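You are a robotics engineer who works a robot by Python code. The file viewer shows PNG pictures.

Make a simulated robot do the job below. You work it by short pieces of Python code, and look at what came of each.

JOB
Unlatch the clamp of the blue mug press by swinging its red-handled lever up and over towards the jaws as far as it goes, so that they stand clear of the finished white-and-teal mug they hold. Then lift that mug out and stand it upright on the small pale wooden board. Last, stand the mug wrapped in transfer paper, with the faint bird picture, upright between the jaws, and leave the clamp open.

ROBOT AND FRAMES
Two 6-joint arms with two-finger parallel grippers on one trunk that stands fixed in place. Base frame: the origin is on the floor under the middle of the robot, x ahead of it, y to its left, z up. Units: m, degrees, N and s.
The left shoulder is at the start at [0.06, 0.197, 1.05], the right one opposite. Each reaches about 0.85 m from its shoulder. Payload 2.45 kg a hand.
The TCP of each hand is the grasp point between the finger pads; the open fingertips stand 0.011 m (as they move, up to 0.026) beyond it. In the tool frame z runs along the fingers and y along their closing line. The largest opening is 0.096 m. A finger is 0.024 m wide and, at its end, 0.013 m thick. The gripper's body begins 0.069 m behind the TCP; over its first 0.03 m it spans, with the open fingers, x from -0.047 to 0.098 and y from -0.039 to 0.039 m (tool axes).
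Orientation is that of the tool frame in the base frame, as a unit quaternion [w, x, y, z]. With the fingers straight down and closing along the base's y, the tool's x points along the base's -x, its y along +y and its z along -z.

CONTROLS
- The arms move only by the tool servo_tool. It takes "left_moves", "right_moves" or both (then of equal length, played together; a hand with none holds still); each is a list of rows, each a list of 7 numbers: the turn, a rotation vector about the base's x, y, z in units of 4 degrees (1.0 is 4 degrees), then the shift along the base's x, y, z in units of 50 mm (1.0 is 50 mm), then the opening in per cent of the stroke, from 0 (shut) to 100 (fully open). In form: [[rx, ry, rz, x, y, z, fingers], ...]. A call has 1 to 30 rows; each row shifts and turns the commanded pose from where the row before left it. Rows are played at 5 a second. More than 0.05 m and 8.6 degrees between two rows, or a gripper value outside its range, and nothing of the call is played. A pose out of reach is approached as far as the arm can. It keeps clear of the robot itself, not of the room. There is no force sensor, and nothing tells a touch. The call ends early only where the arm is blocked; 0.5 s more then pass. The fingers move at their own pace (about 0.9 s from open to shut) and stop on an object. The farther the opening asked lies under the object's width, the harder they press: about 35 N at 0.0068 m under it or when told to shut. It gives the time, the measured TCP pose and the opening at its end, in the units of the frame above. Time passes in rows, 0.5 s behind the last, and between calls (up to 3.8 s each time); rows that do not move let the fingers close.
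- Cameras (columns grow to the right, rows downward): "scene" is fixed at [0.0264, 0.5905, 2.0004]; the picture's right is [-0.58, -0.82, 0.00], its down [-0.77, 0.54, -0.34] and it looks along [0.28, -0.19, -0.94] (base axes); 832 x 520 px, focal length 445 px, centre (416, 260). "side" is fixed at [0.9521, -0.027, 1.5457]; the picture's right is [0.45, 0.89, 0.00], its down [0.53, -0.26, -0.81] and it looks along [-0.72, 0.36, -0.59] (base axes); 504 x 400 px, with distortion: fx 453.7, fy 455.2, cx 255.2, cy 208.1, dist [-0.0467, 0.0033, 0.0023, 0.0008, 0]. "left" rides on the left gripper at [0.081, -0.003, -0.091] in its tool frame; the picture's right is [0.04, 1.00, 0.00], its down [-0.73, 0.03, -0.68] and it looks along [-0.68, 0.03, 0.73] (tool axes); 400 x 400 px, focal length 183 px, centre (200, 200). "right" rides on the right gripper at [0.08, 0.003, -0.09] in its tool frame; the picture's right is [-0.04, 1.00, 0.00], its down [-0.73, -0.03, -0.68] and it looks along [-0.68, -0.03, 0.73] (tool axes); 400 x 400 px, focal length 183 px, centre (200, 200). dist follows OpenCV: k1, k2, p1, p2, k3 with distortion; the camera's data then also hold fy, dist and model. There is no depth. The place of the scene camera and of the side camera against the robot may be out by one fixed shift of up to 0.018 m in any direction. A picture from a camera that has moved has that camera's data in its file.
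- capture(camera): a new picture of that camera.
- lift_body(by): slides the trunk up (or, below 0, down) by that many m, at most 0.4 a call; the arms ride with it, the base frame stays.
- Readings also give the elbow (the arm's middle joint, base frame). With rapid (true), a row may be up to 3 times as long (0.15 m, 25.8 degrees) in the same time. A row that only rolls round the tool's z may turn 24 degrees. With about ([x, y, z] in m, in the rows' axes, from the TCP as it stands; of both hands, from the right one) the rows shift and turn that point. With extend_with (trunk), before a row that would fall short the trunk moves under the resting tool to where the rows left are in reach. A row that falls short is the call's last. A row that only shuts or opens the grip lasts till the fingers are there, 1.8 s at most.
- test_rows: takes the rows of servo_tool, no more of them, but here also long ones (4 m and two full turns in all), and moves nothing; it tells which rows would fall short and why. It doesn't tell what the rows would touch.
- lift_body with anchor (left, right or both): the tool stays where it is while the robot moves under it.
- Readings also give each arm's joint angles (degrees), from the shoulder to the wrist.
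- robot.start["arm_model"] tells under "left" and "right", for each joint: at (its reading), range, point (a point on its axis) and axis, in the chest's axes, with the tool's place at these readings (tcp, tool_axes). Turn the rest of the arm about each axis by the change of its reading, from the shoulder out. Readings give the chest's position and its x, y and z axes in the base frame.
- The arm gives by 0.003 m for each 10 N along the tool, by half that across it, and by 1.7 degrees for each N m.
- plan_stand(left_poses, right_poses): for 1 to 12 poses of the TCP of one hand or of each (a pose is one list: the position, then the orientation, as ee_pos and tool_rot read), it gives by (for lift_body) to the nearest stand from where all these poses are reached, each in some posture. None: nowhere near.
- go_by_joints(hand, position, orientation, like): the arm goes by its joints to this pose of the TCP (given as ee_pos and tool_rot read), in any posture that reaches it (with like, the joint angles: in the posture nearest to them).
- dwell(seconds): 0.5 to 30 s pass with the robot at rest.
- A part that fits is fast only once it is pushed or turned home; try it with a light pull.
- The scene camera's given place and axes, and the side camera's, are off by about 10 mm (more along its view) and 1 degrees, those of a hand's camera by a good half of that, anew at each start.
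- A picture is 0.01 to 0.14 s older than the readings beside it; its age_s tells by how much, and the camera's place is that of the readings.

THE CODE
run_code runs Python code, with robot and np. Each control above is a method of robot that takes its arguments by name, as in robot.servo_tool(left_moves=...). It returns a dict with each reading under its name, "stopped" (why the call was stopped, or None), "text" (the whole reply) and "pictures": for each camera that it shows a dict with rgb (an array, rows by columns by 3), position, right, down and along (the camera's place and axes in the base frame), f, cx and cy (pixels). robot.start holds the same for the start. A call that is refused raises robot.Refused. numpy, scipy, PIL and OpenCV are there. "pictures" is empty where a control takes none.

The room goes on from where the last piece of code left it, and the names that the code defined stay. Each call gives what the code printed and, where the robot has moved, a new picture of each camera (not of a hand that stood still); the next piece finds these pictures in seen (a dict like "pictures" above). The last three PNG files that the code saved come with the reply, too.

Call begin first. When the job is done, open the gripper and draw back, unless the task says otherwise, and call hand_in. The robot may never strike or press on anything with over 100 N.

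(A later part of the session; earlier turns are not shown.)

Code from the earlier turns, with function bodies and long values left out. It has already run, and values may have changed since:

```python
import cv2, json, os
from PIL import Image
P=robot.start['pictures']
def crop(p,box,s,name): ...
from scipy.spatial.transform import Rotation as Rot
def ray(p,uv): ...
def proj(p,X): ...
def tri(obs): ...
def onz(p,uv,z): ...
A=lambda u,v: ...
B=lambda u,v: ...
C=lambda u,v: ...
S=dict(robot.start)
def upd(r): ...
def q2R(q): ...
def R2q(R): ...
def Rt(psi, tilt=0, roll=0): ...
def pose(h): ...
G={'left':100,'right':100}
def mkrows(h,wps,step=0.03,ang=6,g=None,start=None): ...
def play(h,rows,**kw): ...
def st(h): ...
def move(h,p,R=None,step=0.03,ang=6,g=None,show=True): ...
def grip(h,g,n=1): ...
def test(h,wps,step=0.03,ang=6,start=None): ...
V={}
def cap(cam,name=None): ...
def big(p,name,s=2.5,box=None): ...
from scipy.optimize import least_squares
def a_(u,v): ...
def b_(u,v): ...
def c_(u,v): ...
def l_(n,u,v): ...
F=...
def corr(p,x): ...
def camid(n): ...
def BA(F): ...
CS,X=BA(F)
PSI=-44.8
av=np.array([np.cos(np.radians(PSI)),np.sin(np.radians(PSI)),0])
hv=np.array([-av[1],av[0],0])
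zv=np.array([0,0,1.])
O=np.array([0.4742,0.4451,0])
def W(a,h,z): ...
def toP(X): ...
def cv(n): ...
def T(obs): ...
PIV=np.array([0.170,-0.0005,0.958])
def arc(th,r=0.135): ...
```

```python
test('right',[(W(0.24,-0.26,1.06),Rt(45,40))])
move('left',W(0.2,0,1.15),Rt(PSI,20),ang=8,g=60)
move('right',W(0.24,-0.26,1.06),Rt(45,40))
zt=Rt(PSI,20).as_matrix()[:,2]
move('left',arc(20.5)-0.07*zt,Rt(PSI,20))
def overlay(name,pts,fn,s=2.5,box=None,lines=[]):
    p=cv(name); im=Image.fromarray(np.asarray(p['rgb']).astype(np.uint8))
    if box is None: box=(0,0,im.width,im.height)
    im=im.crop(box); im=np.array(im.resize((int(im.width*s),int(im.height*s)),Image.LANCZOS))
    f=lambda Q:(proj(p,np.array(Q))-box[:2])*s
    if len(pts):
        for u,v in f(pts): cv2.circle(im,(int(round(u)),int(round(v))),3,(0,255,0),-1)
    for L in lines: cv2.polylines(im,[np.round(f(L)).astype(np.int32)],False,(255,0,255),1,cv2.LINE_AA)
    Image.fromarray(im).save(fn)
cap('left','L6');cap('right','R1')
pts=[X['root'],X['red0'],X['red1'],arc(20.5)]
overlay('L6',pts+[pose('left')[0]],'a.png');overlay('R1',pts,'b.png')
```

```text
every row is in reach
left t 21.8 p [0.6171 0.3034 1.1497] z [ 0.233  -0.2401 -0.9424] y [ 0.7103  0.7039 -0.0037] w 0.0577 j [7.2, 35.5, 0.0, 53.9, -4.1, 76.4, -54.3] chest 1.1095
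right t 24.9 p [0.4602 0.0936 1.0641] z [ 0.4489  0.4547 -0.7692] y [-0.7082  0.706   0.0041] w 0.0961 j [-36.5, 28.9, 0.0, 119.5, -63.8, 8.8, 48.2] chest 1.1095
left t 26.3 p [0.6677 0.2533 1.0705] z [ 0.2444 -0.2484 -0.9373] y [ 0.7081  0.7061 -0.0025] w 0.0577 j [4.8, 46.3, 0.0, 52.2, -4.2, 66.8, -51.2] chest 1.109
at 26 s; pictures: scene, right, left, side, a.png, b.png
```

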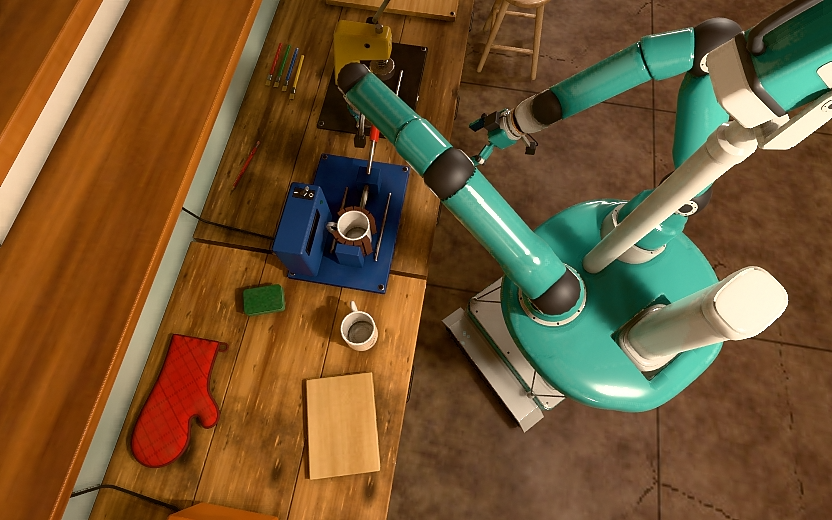

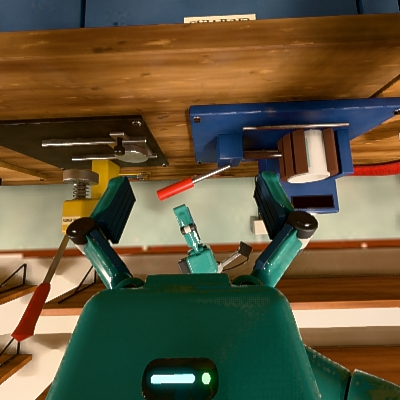

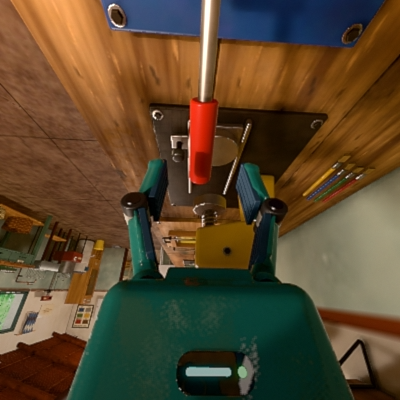

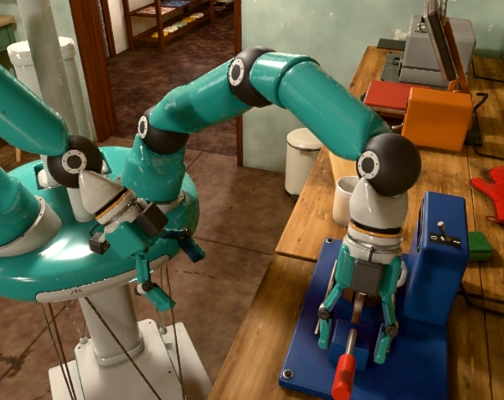

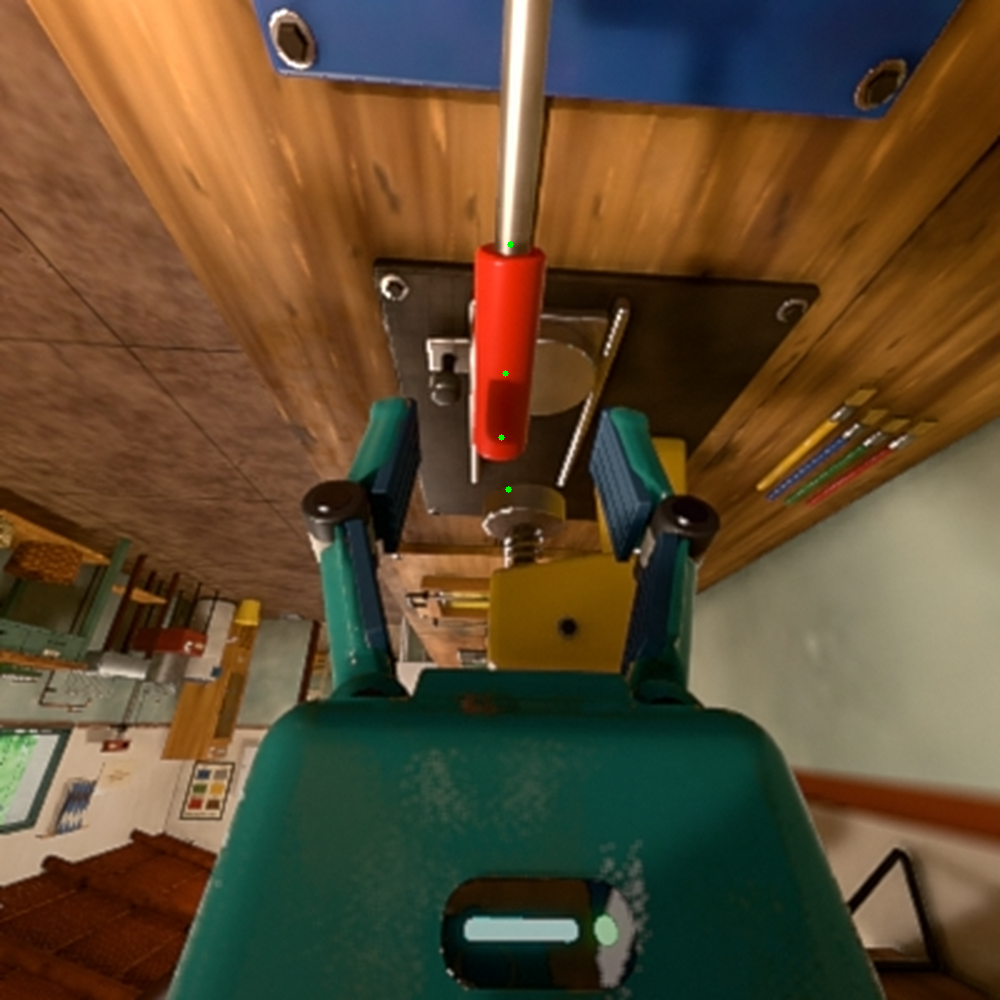

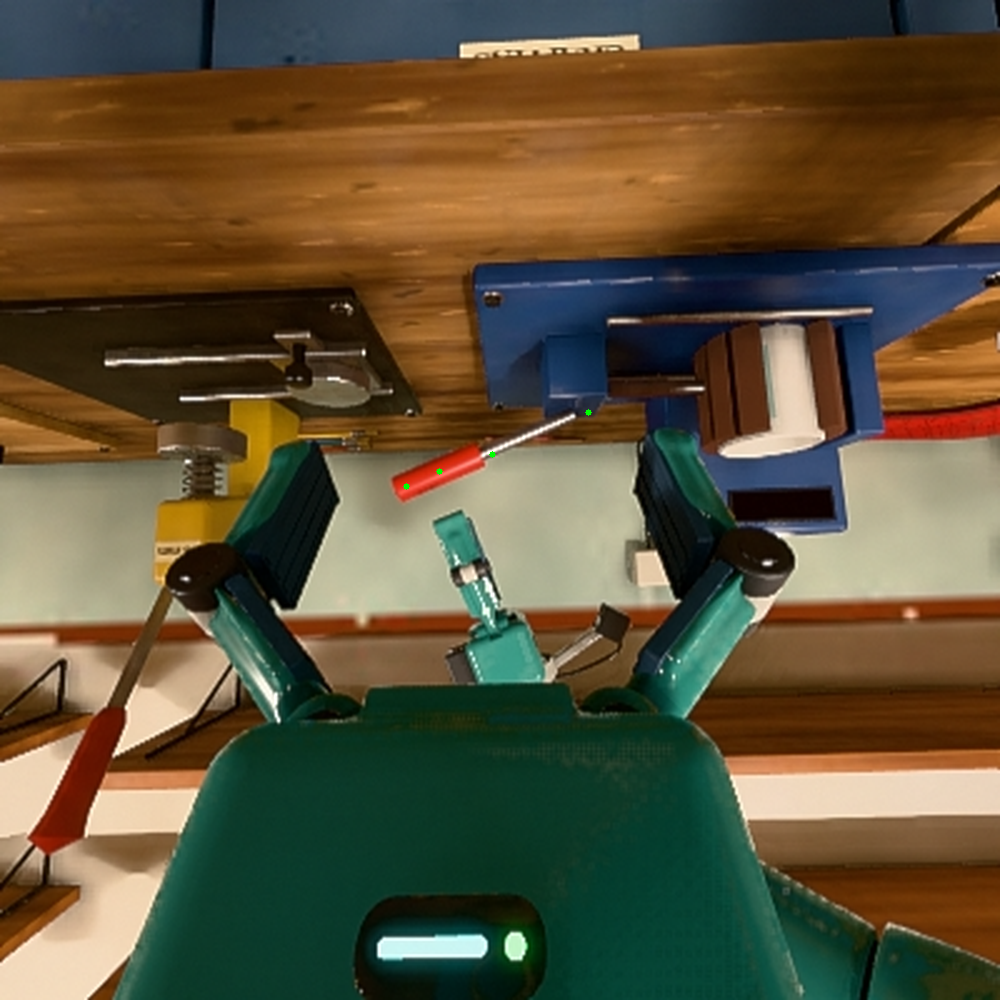

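```python
def r_(n,u,v): return ('R%d'%n,(u/2.5,v/2.5))
F['boltNR']+=[l_(6,292,40),r_(1,492,298)]
F['boltFR']+=[l_(6,881,86),r_(1,497,405)]
F['bbNL']+=[l_(6,393,287),r_(1,341,308)]
F['bbFL']+=[l_(6,791,310),r_(1,411,411)]
F['railNR']+=[r_(1,608,321)];F['railNL']+=[r_(1,872,312)]
F['red0']+=[r_(1,482,456)];F['red1']+=[r_(1,398,488)];F['root']+=[r_(1,576,413)]
CS,X=BA(F)
for k in ('root','red0','red1','rim1'): print(k,toP(X[k]))
move('left',arc(20.5)-0.02*zt,Rt(PSI,20),step=0.015)
move('left',arc(20.5),Rt(PSI,20),step=0.01)
print(toP(pose('left')[0]),toP(arc(20.5)))
grip('left',0)
print(toP(pose('left')[0]))
big(cap('left','L7'),'a.png');big(cap('right','R2'),'b.png',5,(130,100,350,290))
```

```text
[[ -0.4699   0.643   -0.7294  -4.3912   4.7115 -14.2763]
 [  0.1839   0.4649  -0.1049   7.7122   1.705   -6.5516]
 [  0.8068  -0.0209  -0.0042  -0.1491   5.5036   8.7143]
 [ -0.5068   0.7363   0.1309   4.0893   3.26   -13.6453]]
boltNL [0.3293 0.4661 0.9036] [0.6, 0.1, 0.4, 0.5, 0.2, 0.2]
boltNR [0.5798 0.2167 0.9047] [0.5, 0.3, 0.4, 0.7, 0.1, 0.2, 0.4]
boltFR [0.7444 0.3823 0.9048] [0.4, 0.1, 0.9, 0.3, 0.3, 0.1, 1.1]
railNR [0.5375 0.2973 0.911 ] [0.2, 0.8, 0.4, 0.3, 0.5, 0.7, 0.2, 0.3, 0.1]
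railNL [0.3967 0.4374 0.9121] [0.5, 0.3, 0.2, 0.2, 0.2, 0.6, 0.4, 0.2]
railFR [0.6215 0.3827 0.9109] [0.9, 0.2, 0.6, 0.2, 0.1]
bbNL [0.6753 0.1489 0.8965] [0.3, 0.5, 0.6, 0.4, 0.2, 0.1, 0.2]
bbFL [0.8558 0.3286 0.8945] [0.6, 0.5, 0.5, 0.2, 0.3, 0.0]
root [0.5937 0.326  0.9659] [0.7, 0.8, 0.2, 0.5, 0.6, 0.3, 0.2, 0.3, 1.1]
red0 [0.6512 0.2666 1.0002] [0.6, 0.6, 0.8, 1.0, 0.5, 0.1, 0.4, 0.2]
red1 [0.7046 0.2159 1.0247] [0.3, 0.2, 0.0, 0.2]
rim1 [0.4743 0.4451 0.9938] [0.5, 1.6, 0.7, 1.8, 1.0, 1.3, 0.5]
rim2 [0.2548 0.5745 0.9741] [1.5, 1.7, 0.2, 2.8, 1.0]
led [0.5506 0.4801 1.0424] [0.6, 0.4, 0.3, 0.2, 0.4]
sw [0.5671 0.4961 1.1016] [1.0, 0.4, 0.2, 0.1, 0.4]
root [ 0.1687 -0.0003  0.9659]
red0 [ 0.2514 -0.0019  1.0002]
red1 [ 0.325  -0.0002  1.0247]
rim1 [0.0001 0.0001 0.9938]
left t 27.7 p [0.6796 0.2414 1.0231] z [ 0.2501 -0.2365 -0.9389] y [0.7004 0.7137 0.0068] w 0.0577 j [4.9, 50.5, 0.0, 54.0, -5.0, 60.8, -50.2] chest 1.109
left t 28.5 p [0.6846 0.235  1.0077] z [ 0.2363 -0.2429 -0.9408] y [ 0.7078  0.7064 -0.0046] w 0.0577 j [5.0, 53.1, 0.0, 51.9, -4.8, 61.0, -50.6] chest 1.109
[ 0.2973 -0.0008  1.0077] [ 0.2965 -0.0005  1.0053]
left t 29.7 p [0.6842 0.2345 1.0079] z [ 0.2321 -0.2434 -0.9418] y [ 0.7081  0.706  -0.008 ] w 0.0227 j [5.0, 53.2, 0.0, 51.8, -4.8, 61.2, -50.5] chest 1.109
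[ 0.2974 -0.0015  1.0079]
at 30 s; pictures: scene, left, side, a.png, b.png
```

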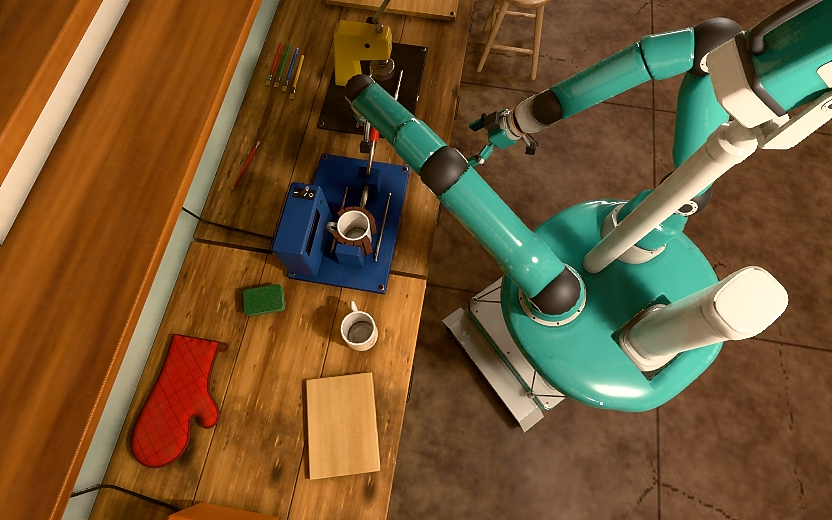

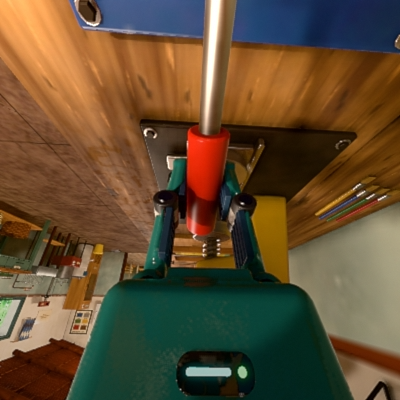

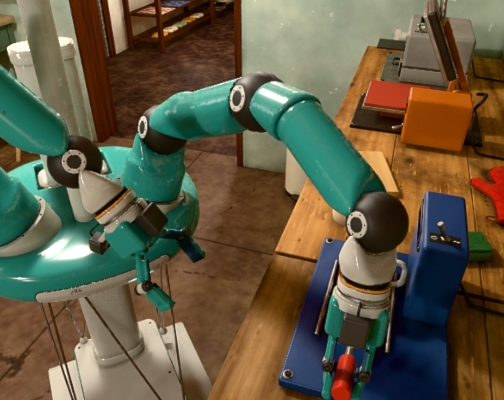

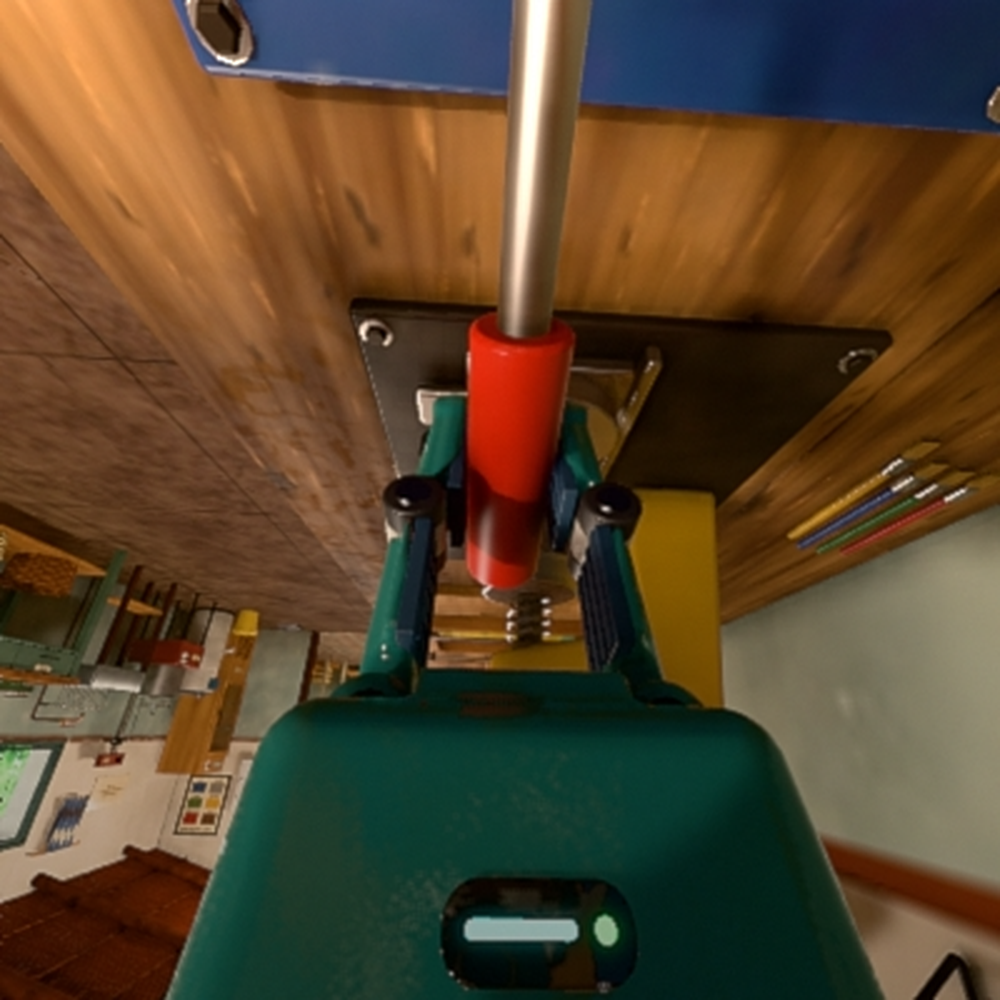

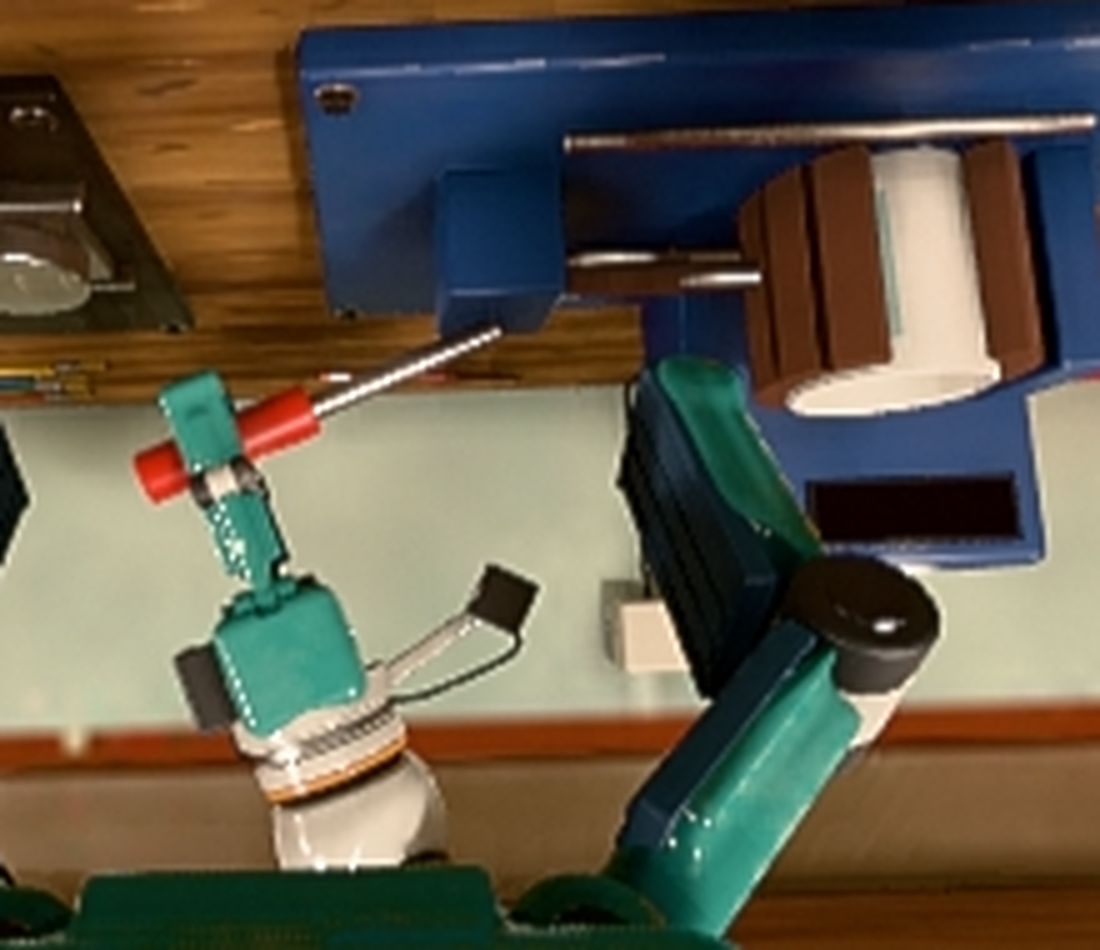

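```python
PIV=np.array([0.170,-0.001,0.966])
grip('left',40)
move('left',arc(20.7),Rt(PSI,20),step=0.005)
grip('left',0)
p,R=pose('left'); d=toP(p)-PIV; print(d,np.hypot(d[0],d[2]),np.degrees(np.arctan2(d[2],d[0])))
RR=np.hypot(d[0],d[2])
def rep():
    p,R=pose('left'); d=toP(p)-PIV; z=R.as_matrix()[:,2]
    print('r %.4f th %.1f h %.4f tilt %.1f w %.4f'%(np.hypot(d[0],d[2]),np.degrees(np.arctan2(d[2],d[0])),d[1],np.degrees(np.arctan2(z@av,-z[2])),S['left_gripper_width']))
def swing(th0,th1,t0,t1,dth=2.5):
    n=int(np.ceil(abs(th1-th0)/dth))
    wps=[(arc(th0+(th1-th0)*i/n,RR),Rt(PSI,t0+(t1-t0)*i/n)) for i in range(1,n+1)]
    play('left',mkrows('left',wps)); rep()
swing(20.7,30,20,29.3,2)
swing(30,40,29.3,35,2)
big(cap('right','R3'),'b.png',5,(130,100,350,290))
```

```text
left t 30.5 p [0.6849 0.2346 1.008 ] z [ 0.2386 -0.2477 -0.939 ] y [ 0.7067  0.7074 -0.0071] w 0.038 j [5.1, 53.0, 0.0, 52.2, -4.4, 60.7, -50.8] chest 1.109
left t 31.2 p [0.6833 0.2366 1.0143] z [ 0.243  -0.2382 -0.9403] y [0.7025 0.7117 0.0013] w 0.038 j [4.8, 52.1, 0.0, 52.9, -5.1, 60.5, -49.9] chest 1.109
left t 32.2 p [0.6828 0.2367 1.0143] z [ 0.2402 -0.2395 -0.9407] y [ 0.7041  0.7101 -0.001 ] w 0.0233 j [4.8, 52.1, 0.0, 52.9, -5.1, 60.6, -50.0] chest 1.109
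[0.1249 0.0001 0.0483] 0.1338785465690229 21.14778407374817
r 0.1332 th 28.8 h 0.0006 tilt 29.2 w 0.0230
r 0.1327 th 39.4 h 0.0010 tilt 35.4 w 0.0235
at 35 s; pictures: scene, left, side, b.png
```

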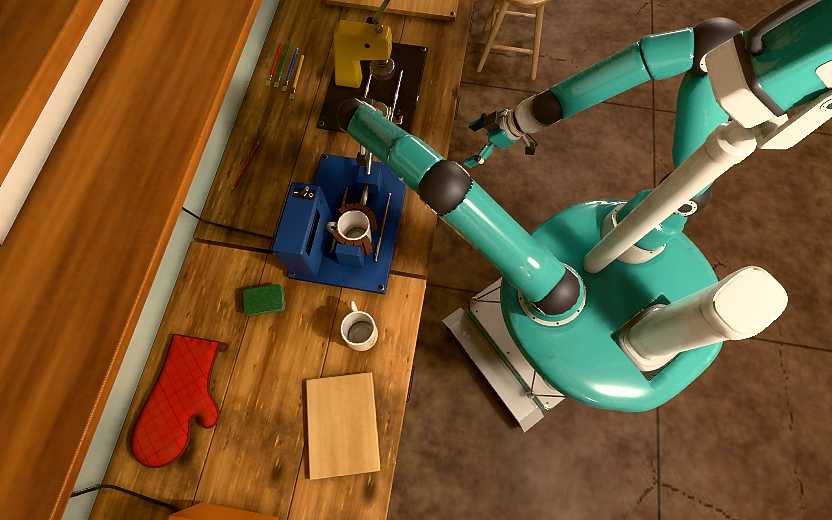

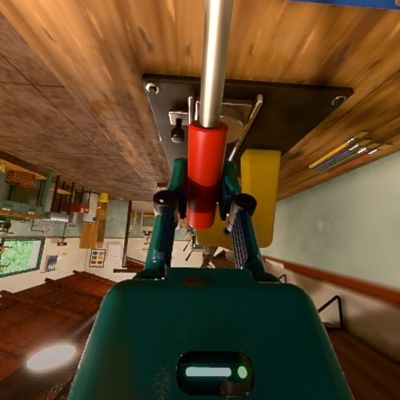

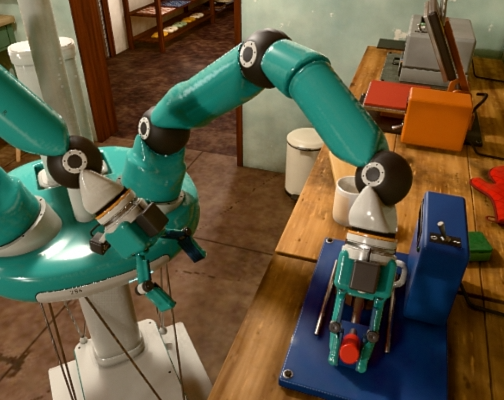

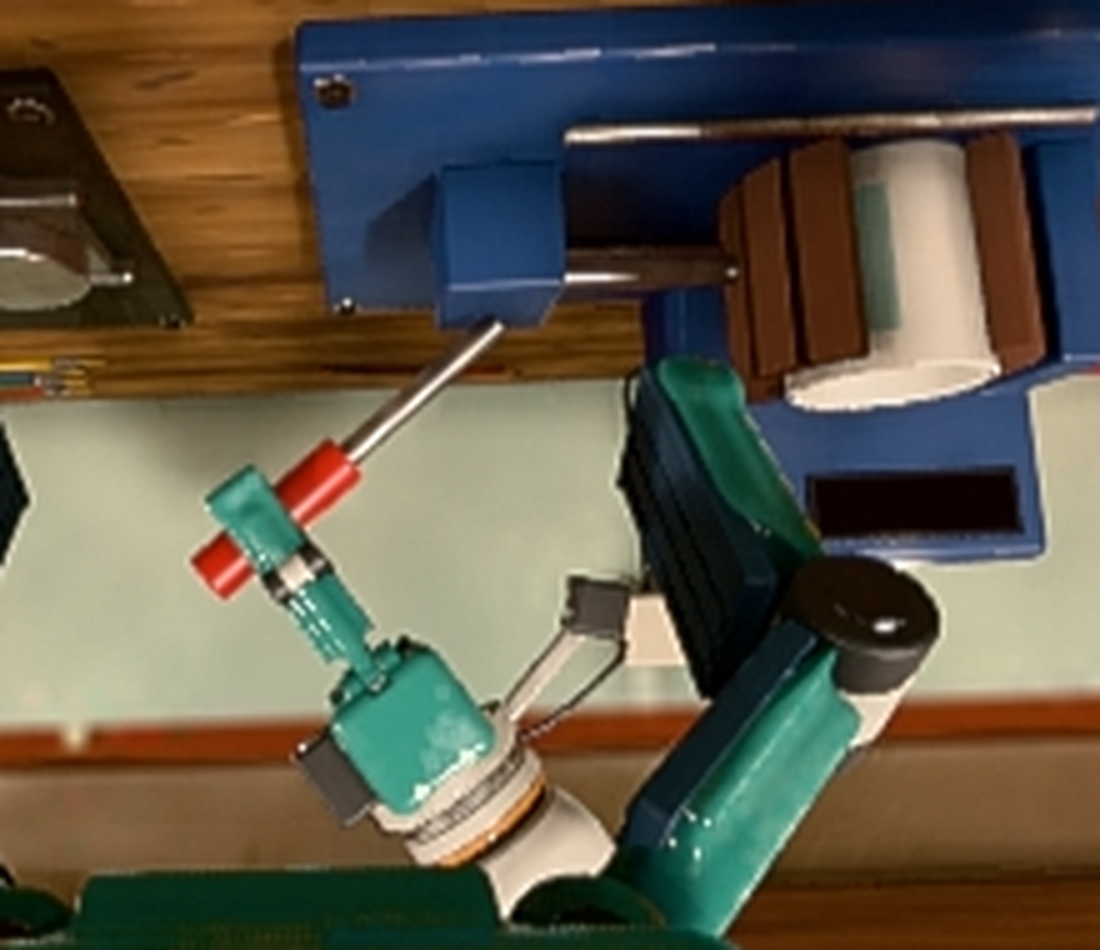

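```python
swing(40,55,35,40)
swing(55,70,40,40)
big(cap('right','R3'),'a.png',5,(130,100,350,290))
swing(70,80,40,40)
big(cap('right','R3'),'b.png',5,(130,100,350,290))
```

```text
r 0.1327 th 54.8 h -0.0002 tilt 40.3 w 0.0235
r 0.1330 th 70.8 h 0.0009 tilt 39.4 w 0.0235
r 0.1340 th 80.2 h -0.0001 tilt 40.0 w 0.0235
at 39 s; pictures: scene, left, side, a.png, b.png
```

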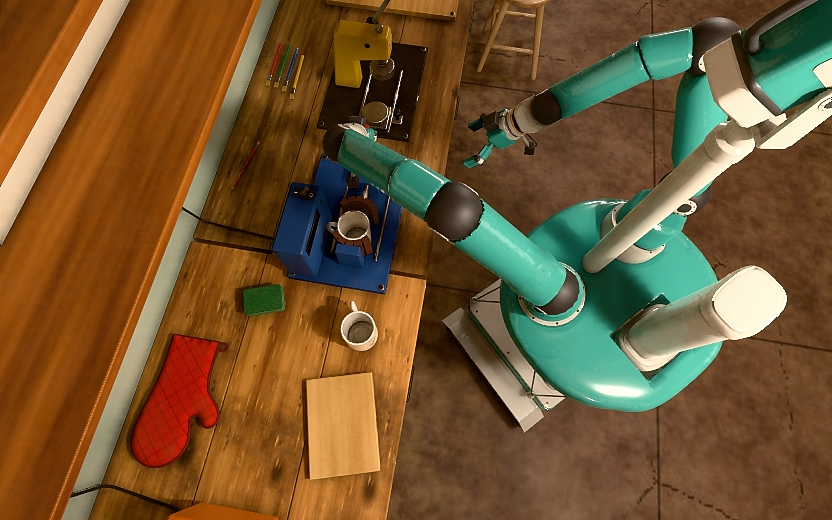

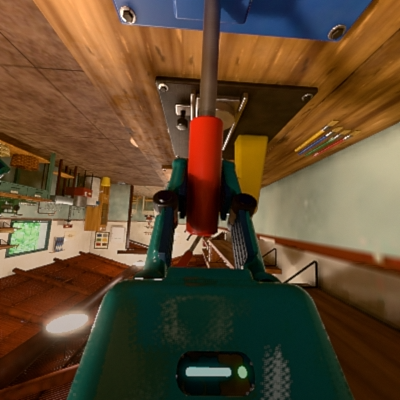

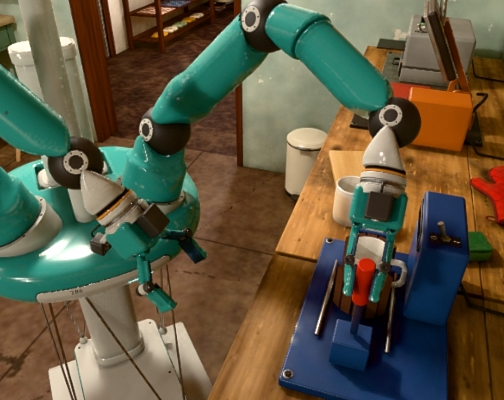

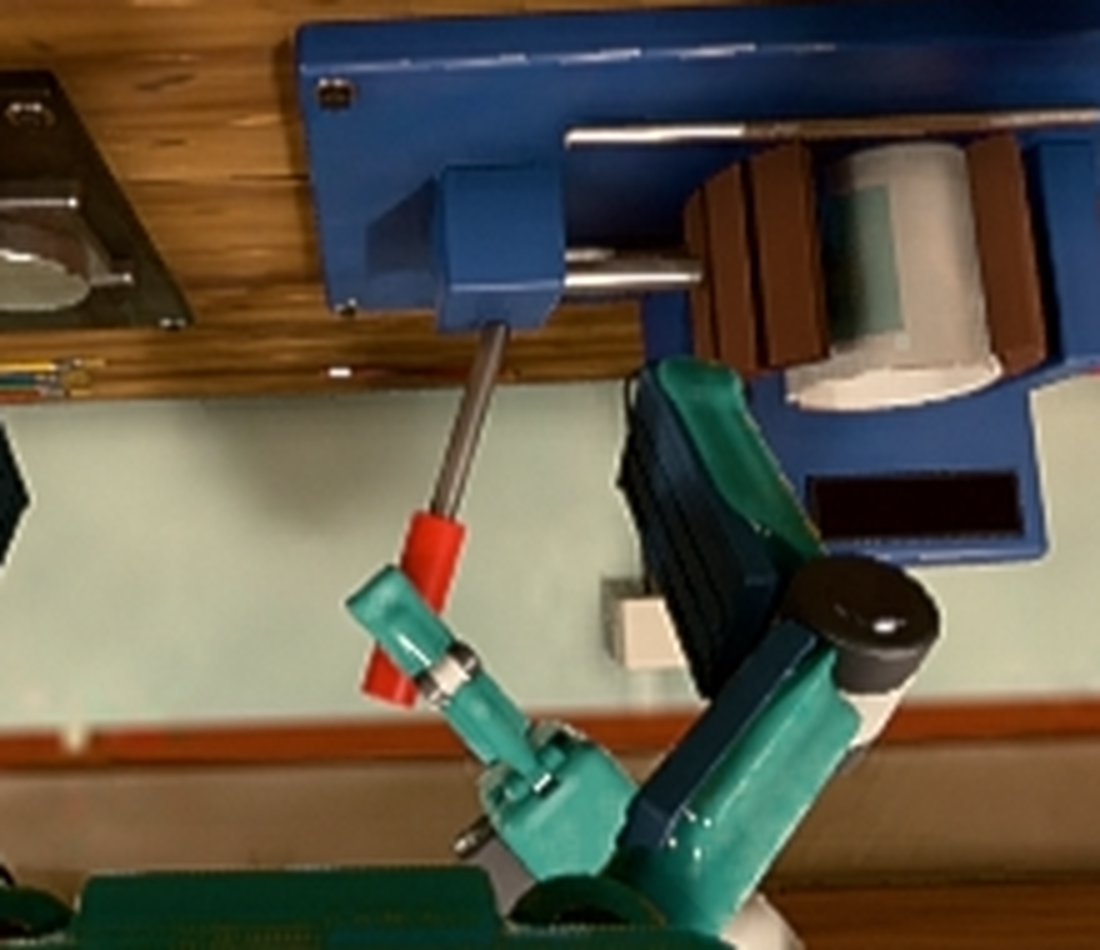

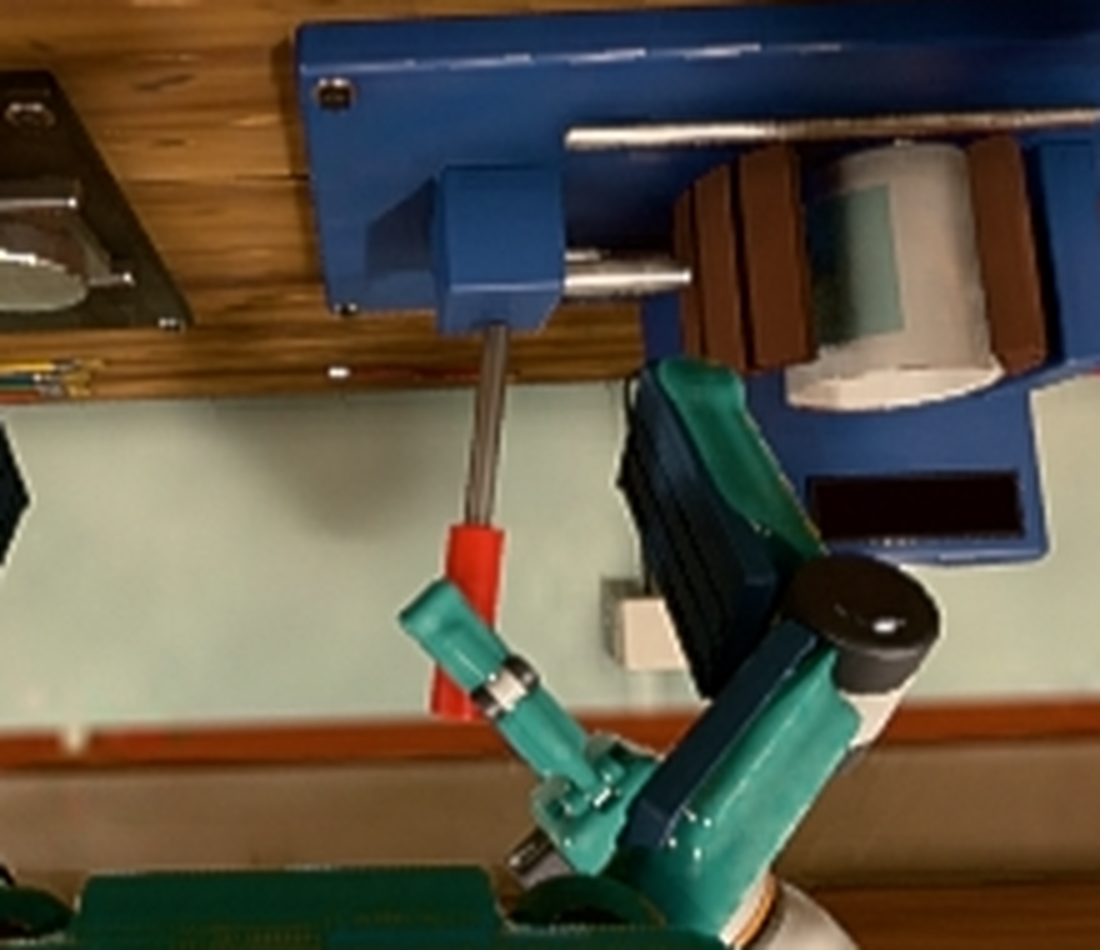

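```python
def lever():
    cap('right','Rx'); p=cv('Rx'); im=np.asarray(p['rgb']).astype(int)
    m=(im[...,0]>110)&(im[...,0]>3.0*im[...,1])&(im[...,0]>3.0*im[...,2])
    vs,us=np.nonzero(m); out=[]
    for u,v in zip(us,vs):
        o,d=ray(p,(u+.5,v+.5)); t=((O-o)@hv)/(d@hv); q=toP(o+t*d)-PIV
        r=np.hypot(q[0],q[2]); th=np.degrees(np.arctan2(q[2],q[0]))
        if 0.09<r<0.108 and 10<th<160 and 0<t<1: out.append(th)
    out=np.array(out); md=np.median(out); out=out[abs(out-md)<10]
    return out.mean(),len(out)
def thm():
    d=toP(pose('left')[0])-PIV; return np.degrees(np.arctan2(d[2],d[0]))
th=80; l0=lever(); print(l0); last=l0[0]
while th<125:
    swing(th,th+3,40,40,1.5); th+=3
    l=lever(); print('  cmd',th,'lever',l)
    if th-thm()>1.3 or l[0]-last<1.3: break
    last=l[0]
big(V['Rx'],'b.png',5,(130,100,350,290))
```

```text
(np.float64(81.6736075457671), 82)
r 0.1335 th 82.7 h 0.0011 tilt 40.0 w 0.0235
  cmd 83 lever (np.float64(84.27422603801162), 84)
r 0.1348 th 86.0 h -0.0008 tilt 39.9 w 0.0235
  cmd 86 lever (np.float64(89.51764192872182), 82)
r 0.1341 th 87.7 h 0.0002 tilt 40.6 w 0.0235
  cmd 89 lever (np.float64(89.84178182955662), 80)
at 42 s; pictures: scene, left, side, b.png
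```

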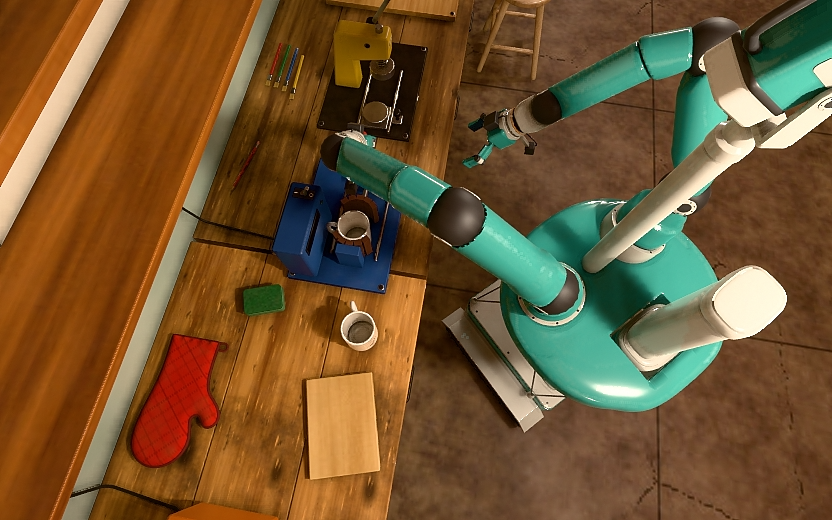

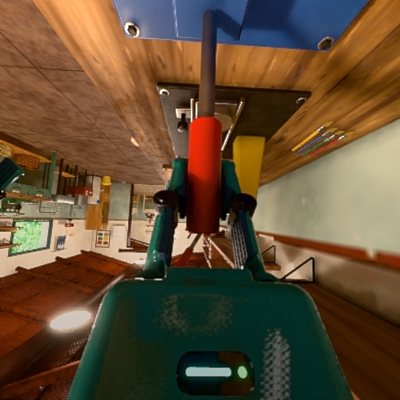

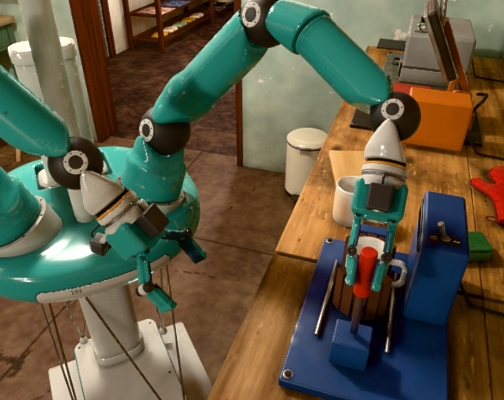

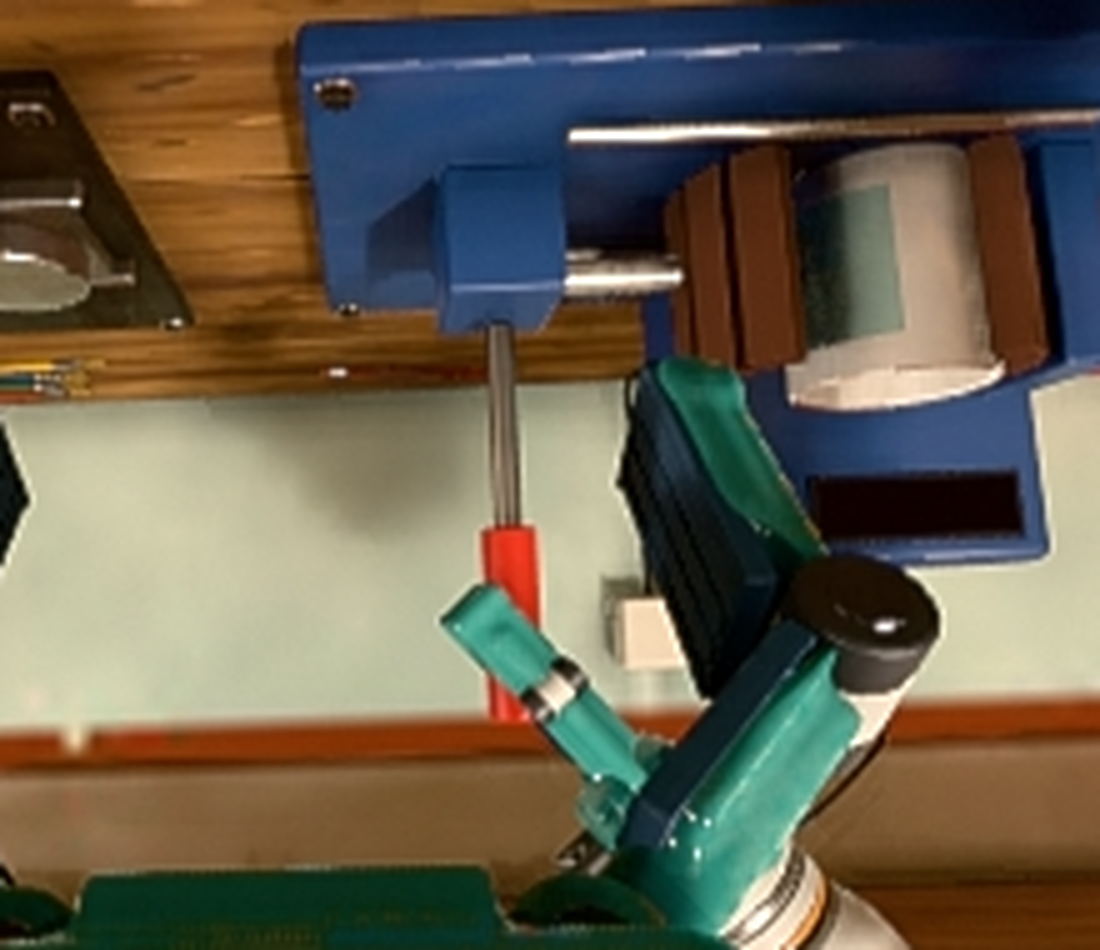

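```python
print([round(lever()[0],2) for i in range(3)])
def rel(h,d,n=1,rv=(0,0,0)):
    return play(h,[list(map(float,[*(np.array(rv)/n/4),*(np.array(d)/n/0.05),G[h]]))]*n)
rel('left',arc(91.5,RR)-arc(89,RR),2); rep(); print([round(lever()[0],2) for i in range(3)])
big(V['Rx'],'b.png',5,(130,100,350,290))
```

```text
[np.float64(89.84), np.float64(89.84), np.float64(89.84)]
r 0.1345 th 88.0 h 0.0004 tilt 40.5 w 0.0235
[np.float64(91.51), np.float64(91.51), np.float64(91.51)]
at 42 s; pictures: scene, side, b.png
```

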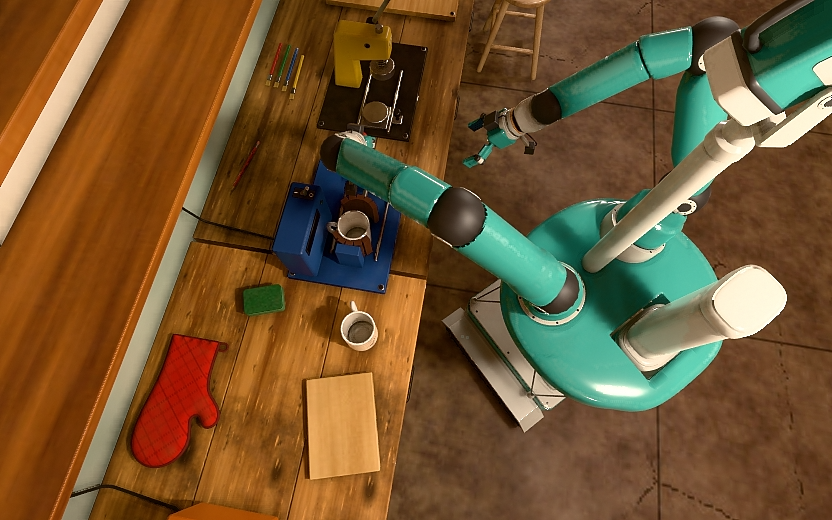

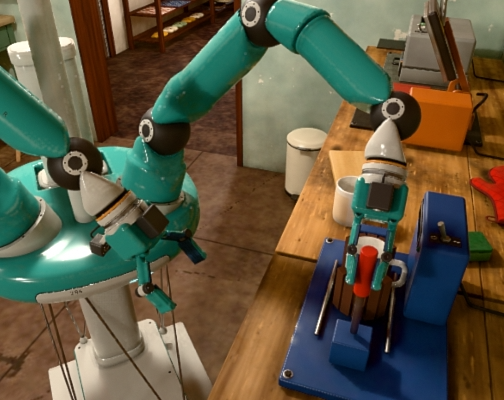

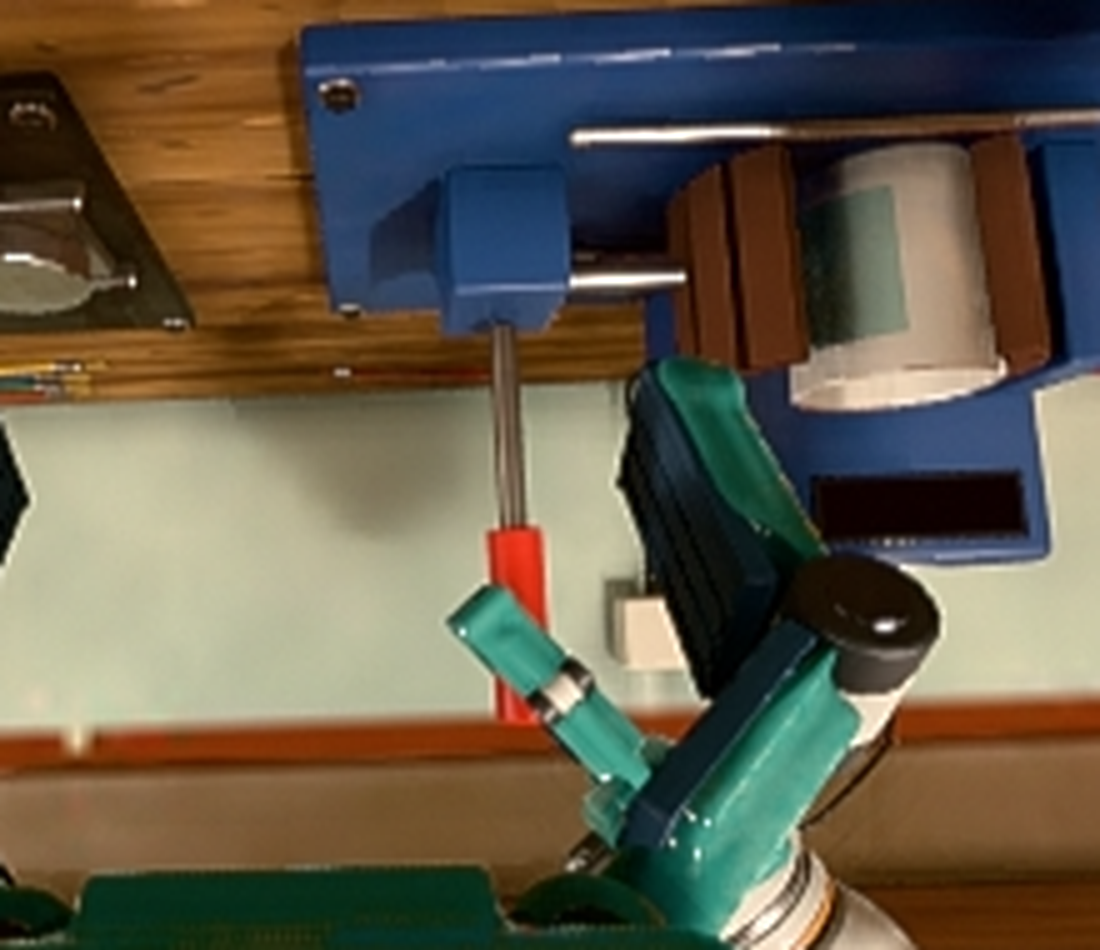

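```python
rel('left',[0,0,0],1); rep()
grip('left',60); rep(); print(lever())
big(V['Rx'],'b.png',5,(130,100,350,290))
big(cap('left'),'a.png')
```

```text
r 0.1345 th 88.0 h 0.0004 tilt 40.5 w 0.0235
left t 44.0 p [0.5918 0.3234 1.1033] z [ 0.4586 -0.4539 -0.764 ] y [0.7057 0.7085 0.0026] w 0.0573 j [20.1, 25.3, 0.0, 82.9, 23.7, 51.2, -81.9] chest 1.1087
r 0.1373 th 90.3 h -0.0025 tilt 40.2 w 0.0573
(np.float64(91.48120549385696), 81)
at 44 s; pictures: scene, left, side, b.png, a.png
```

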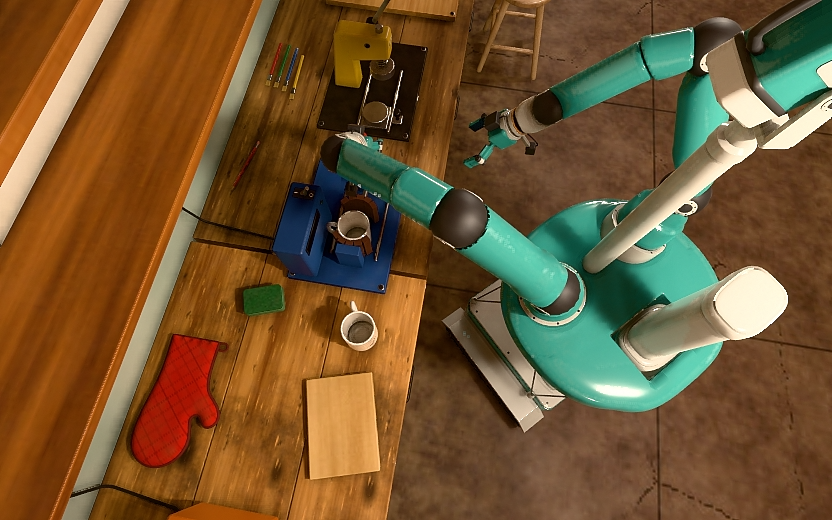

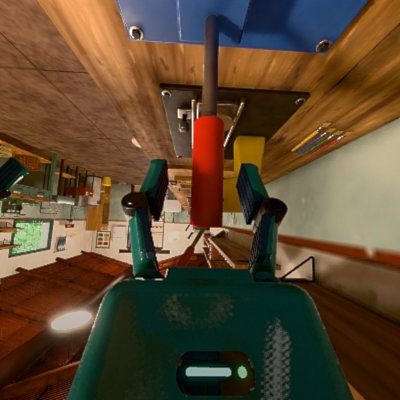

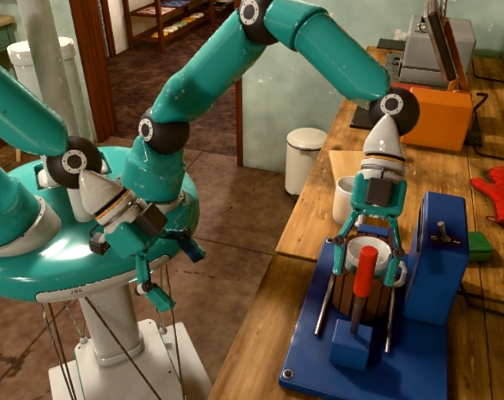

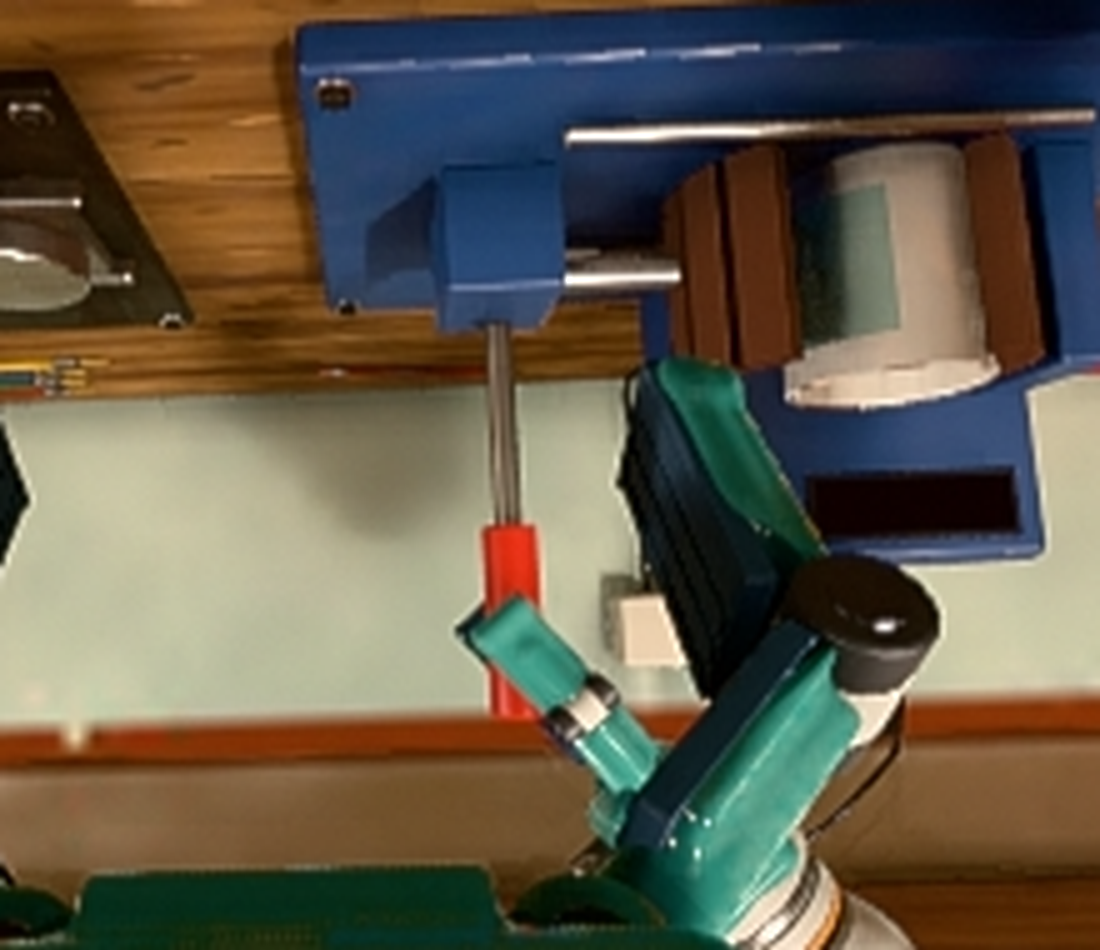

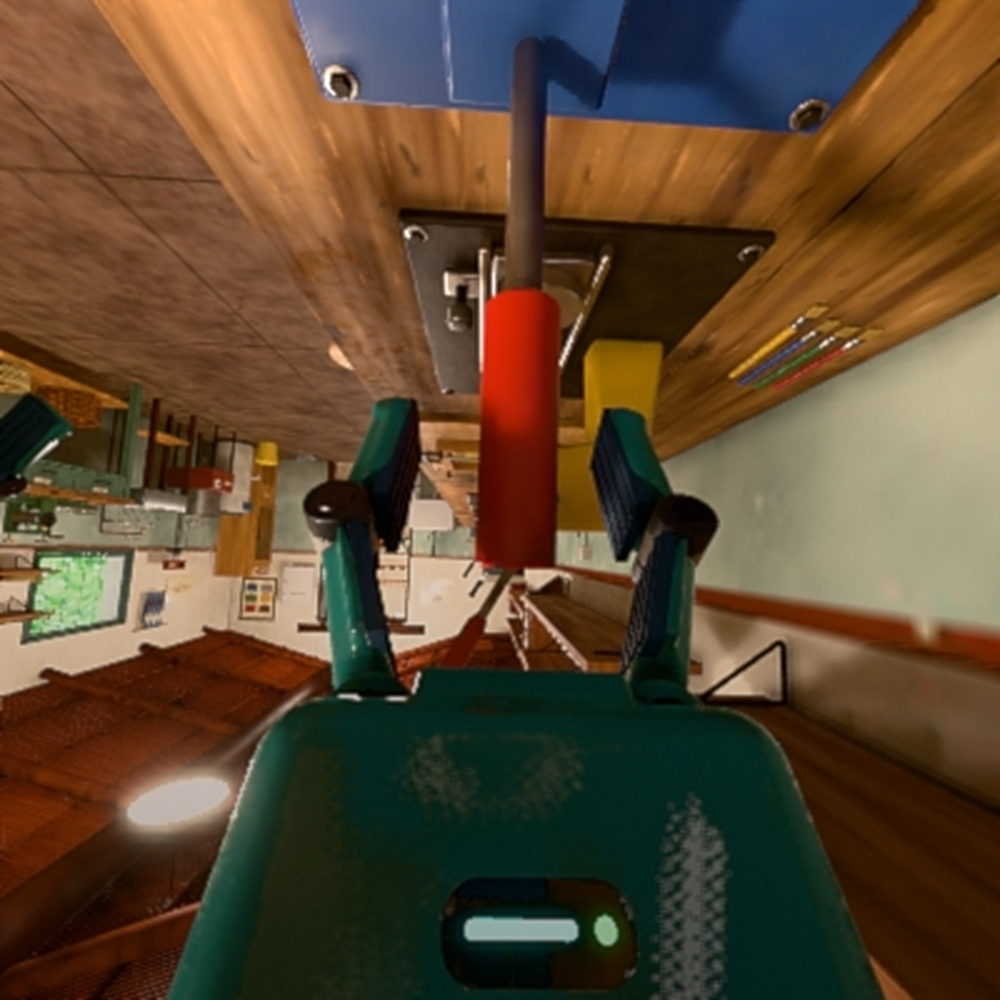

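```python
p,R=pose('left')
move('left',p-0.07*R.as_matrix()[:,2],R,step=0.02)
move('left',W(0.03,-0.01,1.15),Rt(PSI,0))
big(cap('left','L8'),'a.png')
move('left',W(0.0,-0.03,1.08),Rt(PSI+90,0),g=100)
big(cap('left','L9'),'b.png')
big(cap('scene','sc2'),'c.png',6,(290,150,420,360))
```

```text
left t 45.3 p [0.5586 0.3552 1.1572] z [ 0.4586 -0.4539 -0.764 ] y [0.7057 0.7085 0.0026] w 0.0573 j [23.0, 19.1, 0.0, 80.4, 22.5, 60.2, -80.9] chest 1.1087
left t 47.2 p [0.4883 0.4174 1.151 ] z [-0.0011  0.0026 -1.    ] y [0.7043 0.7099 0.0011] w 0.0573 j [15.0, 21.7, 0.0, 70.9, -19.7, 82.4, -58.2] chest 1.1087
left t 50.7 p [0.4537 0.4232 1.0832] z [ 0.0029  0.0034 -1.    ] y [-0.7119  0.7023  0.0003] w 0.0959 j [20.3, 17.8, 0.0, 89.0, -20.5, 67.2, 32.0] chest 1.1087
at 51 s; pictures: scene, left, side, a.png, b.png, c.png
```

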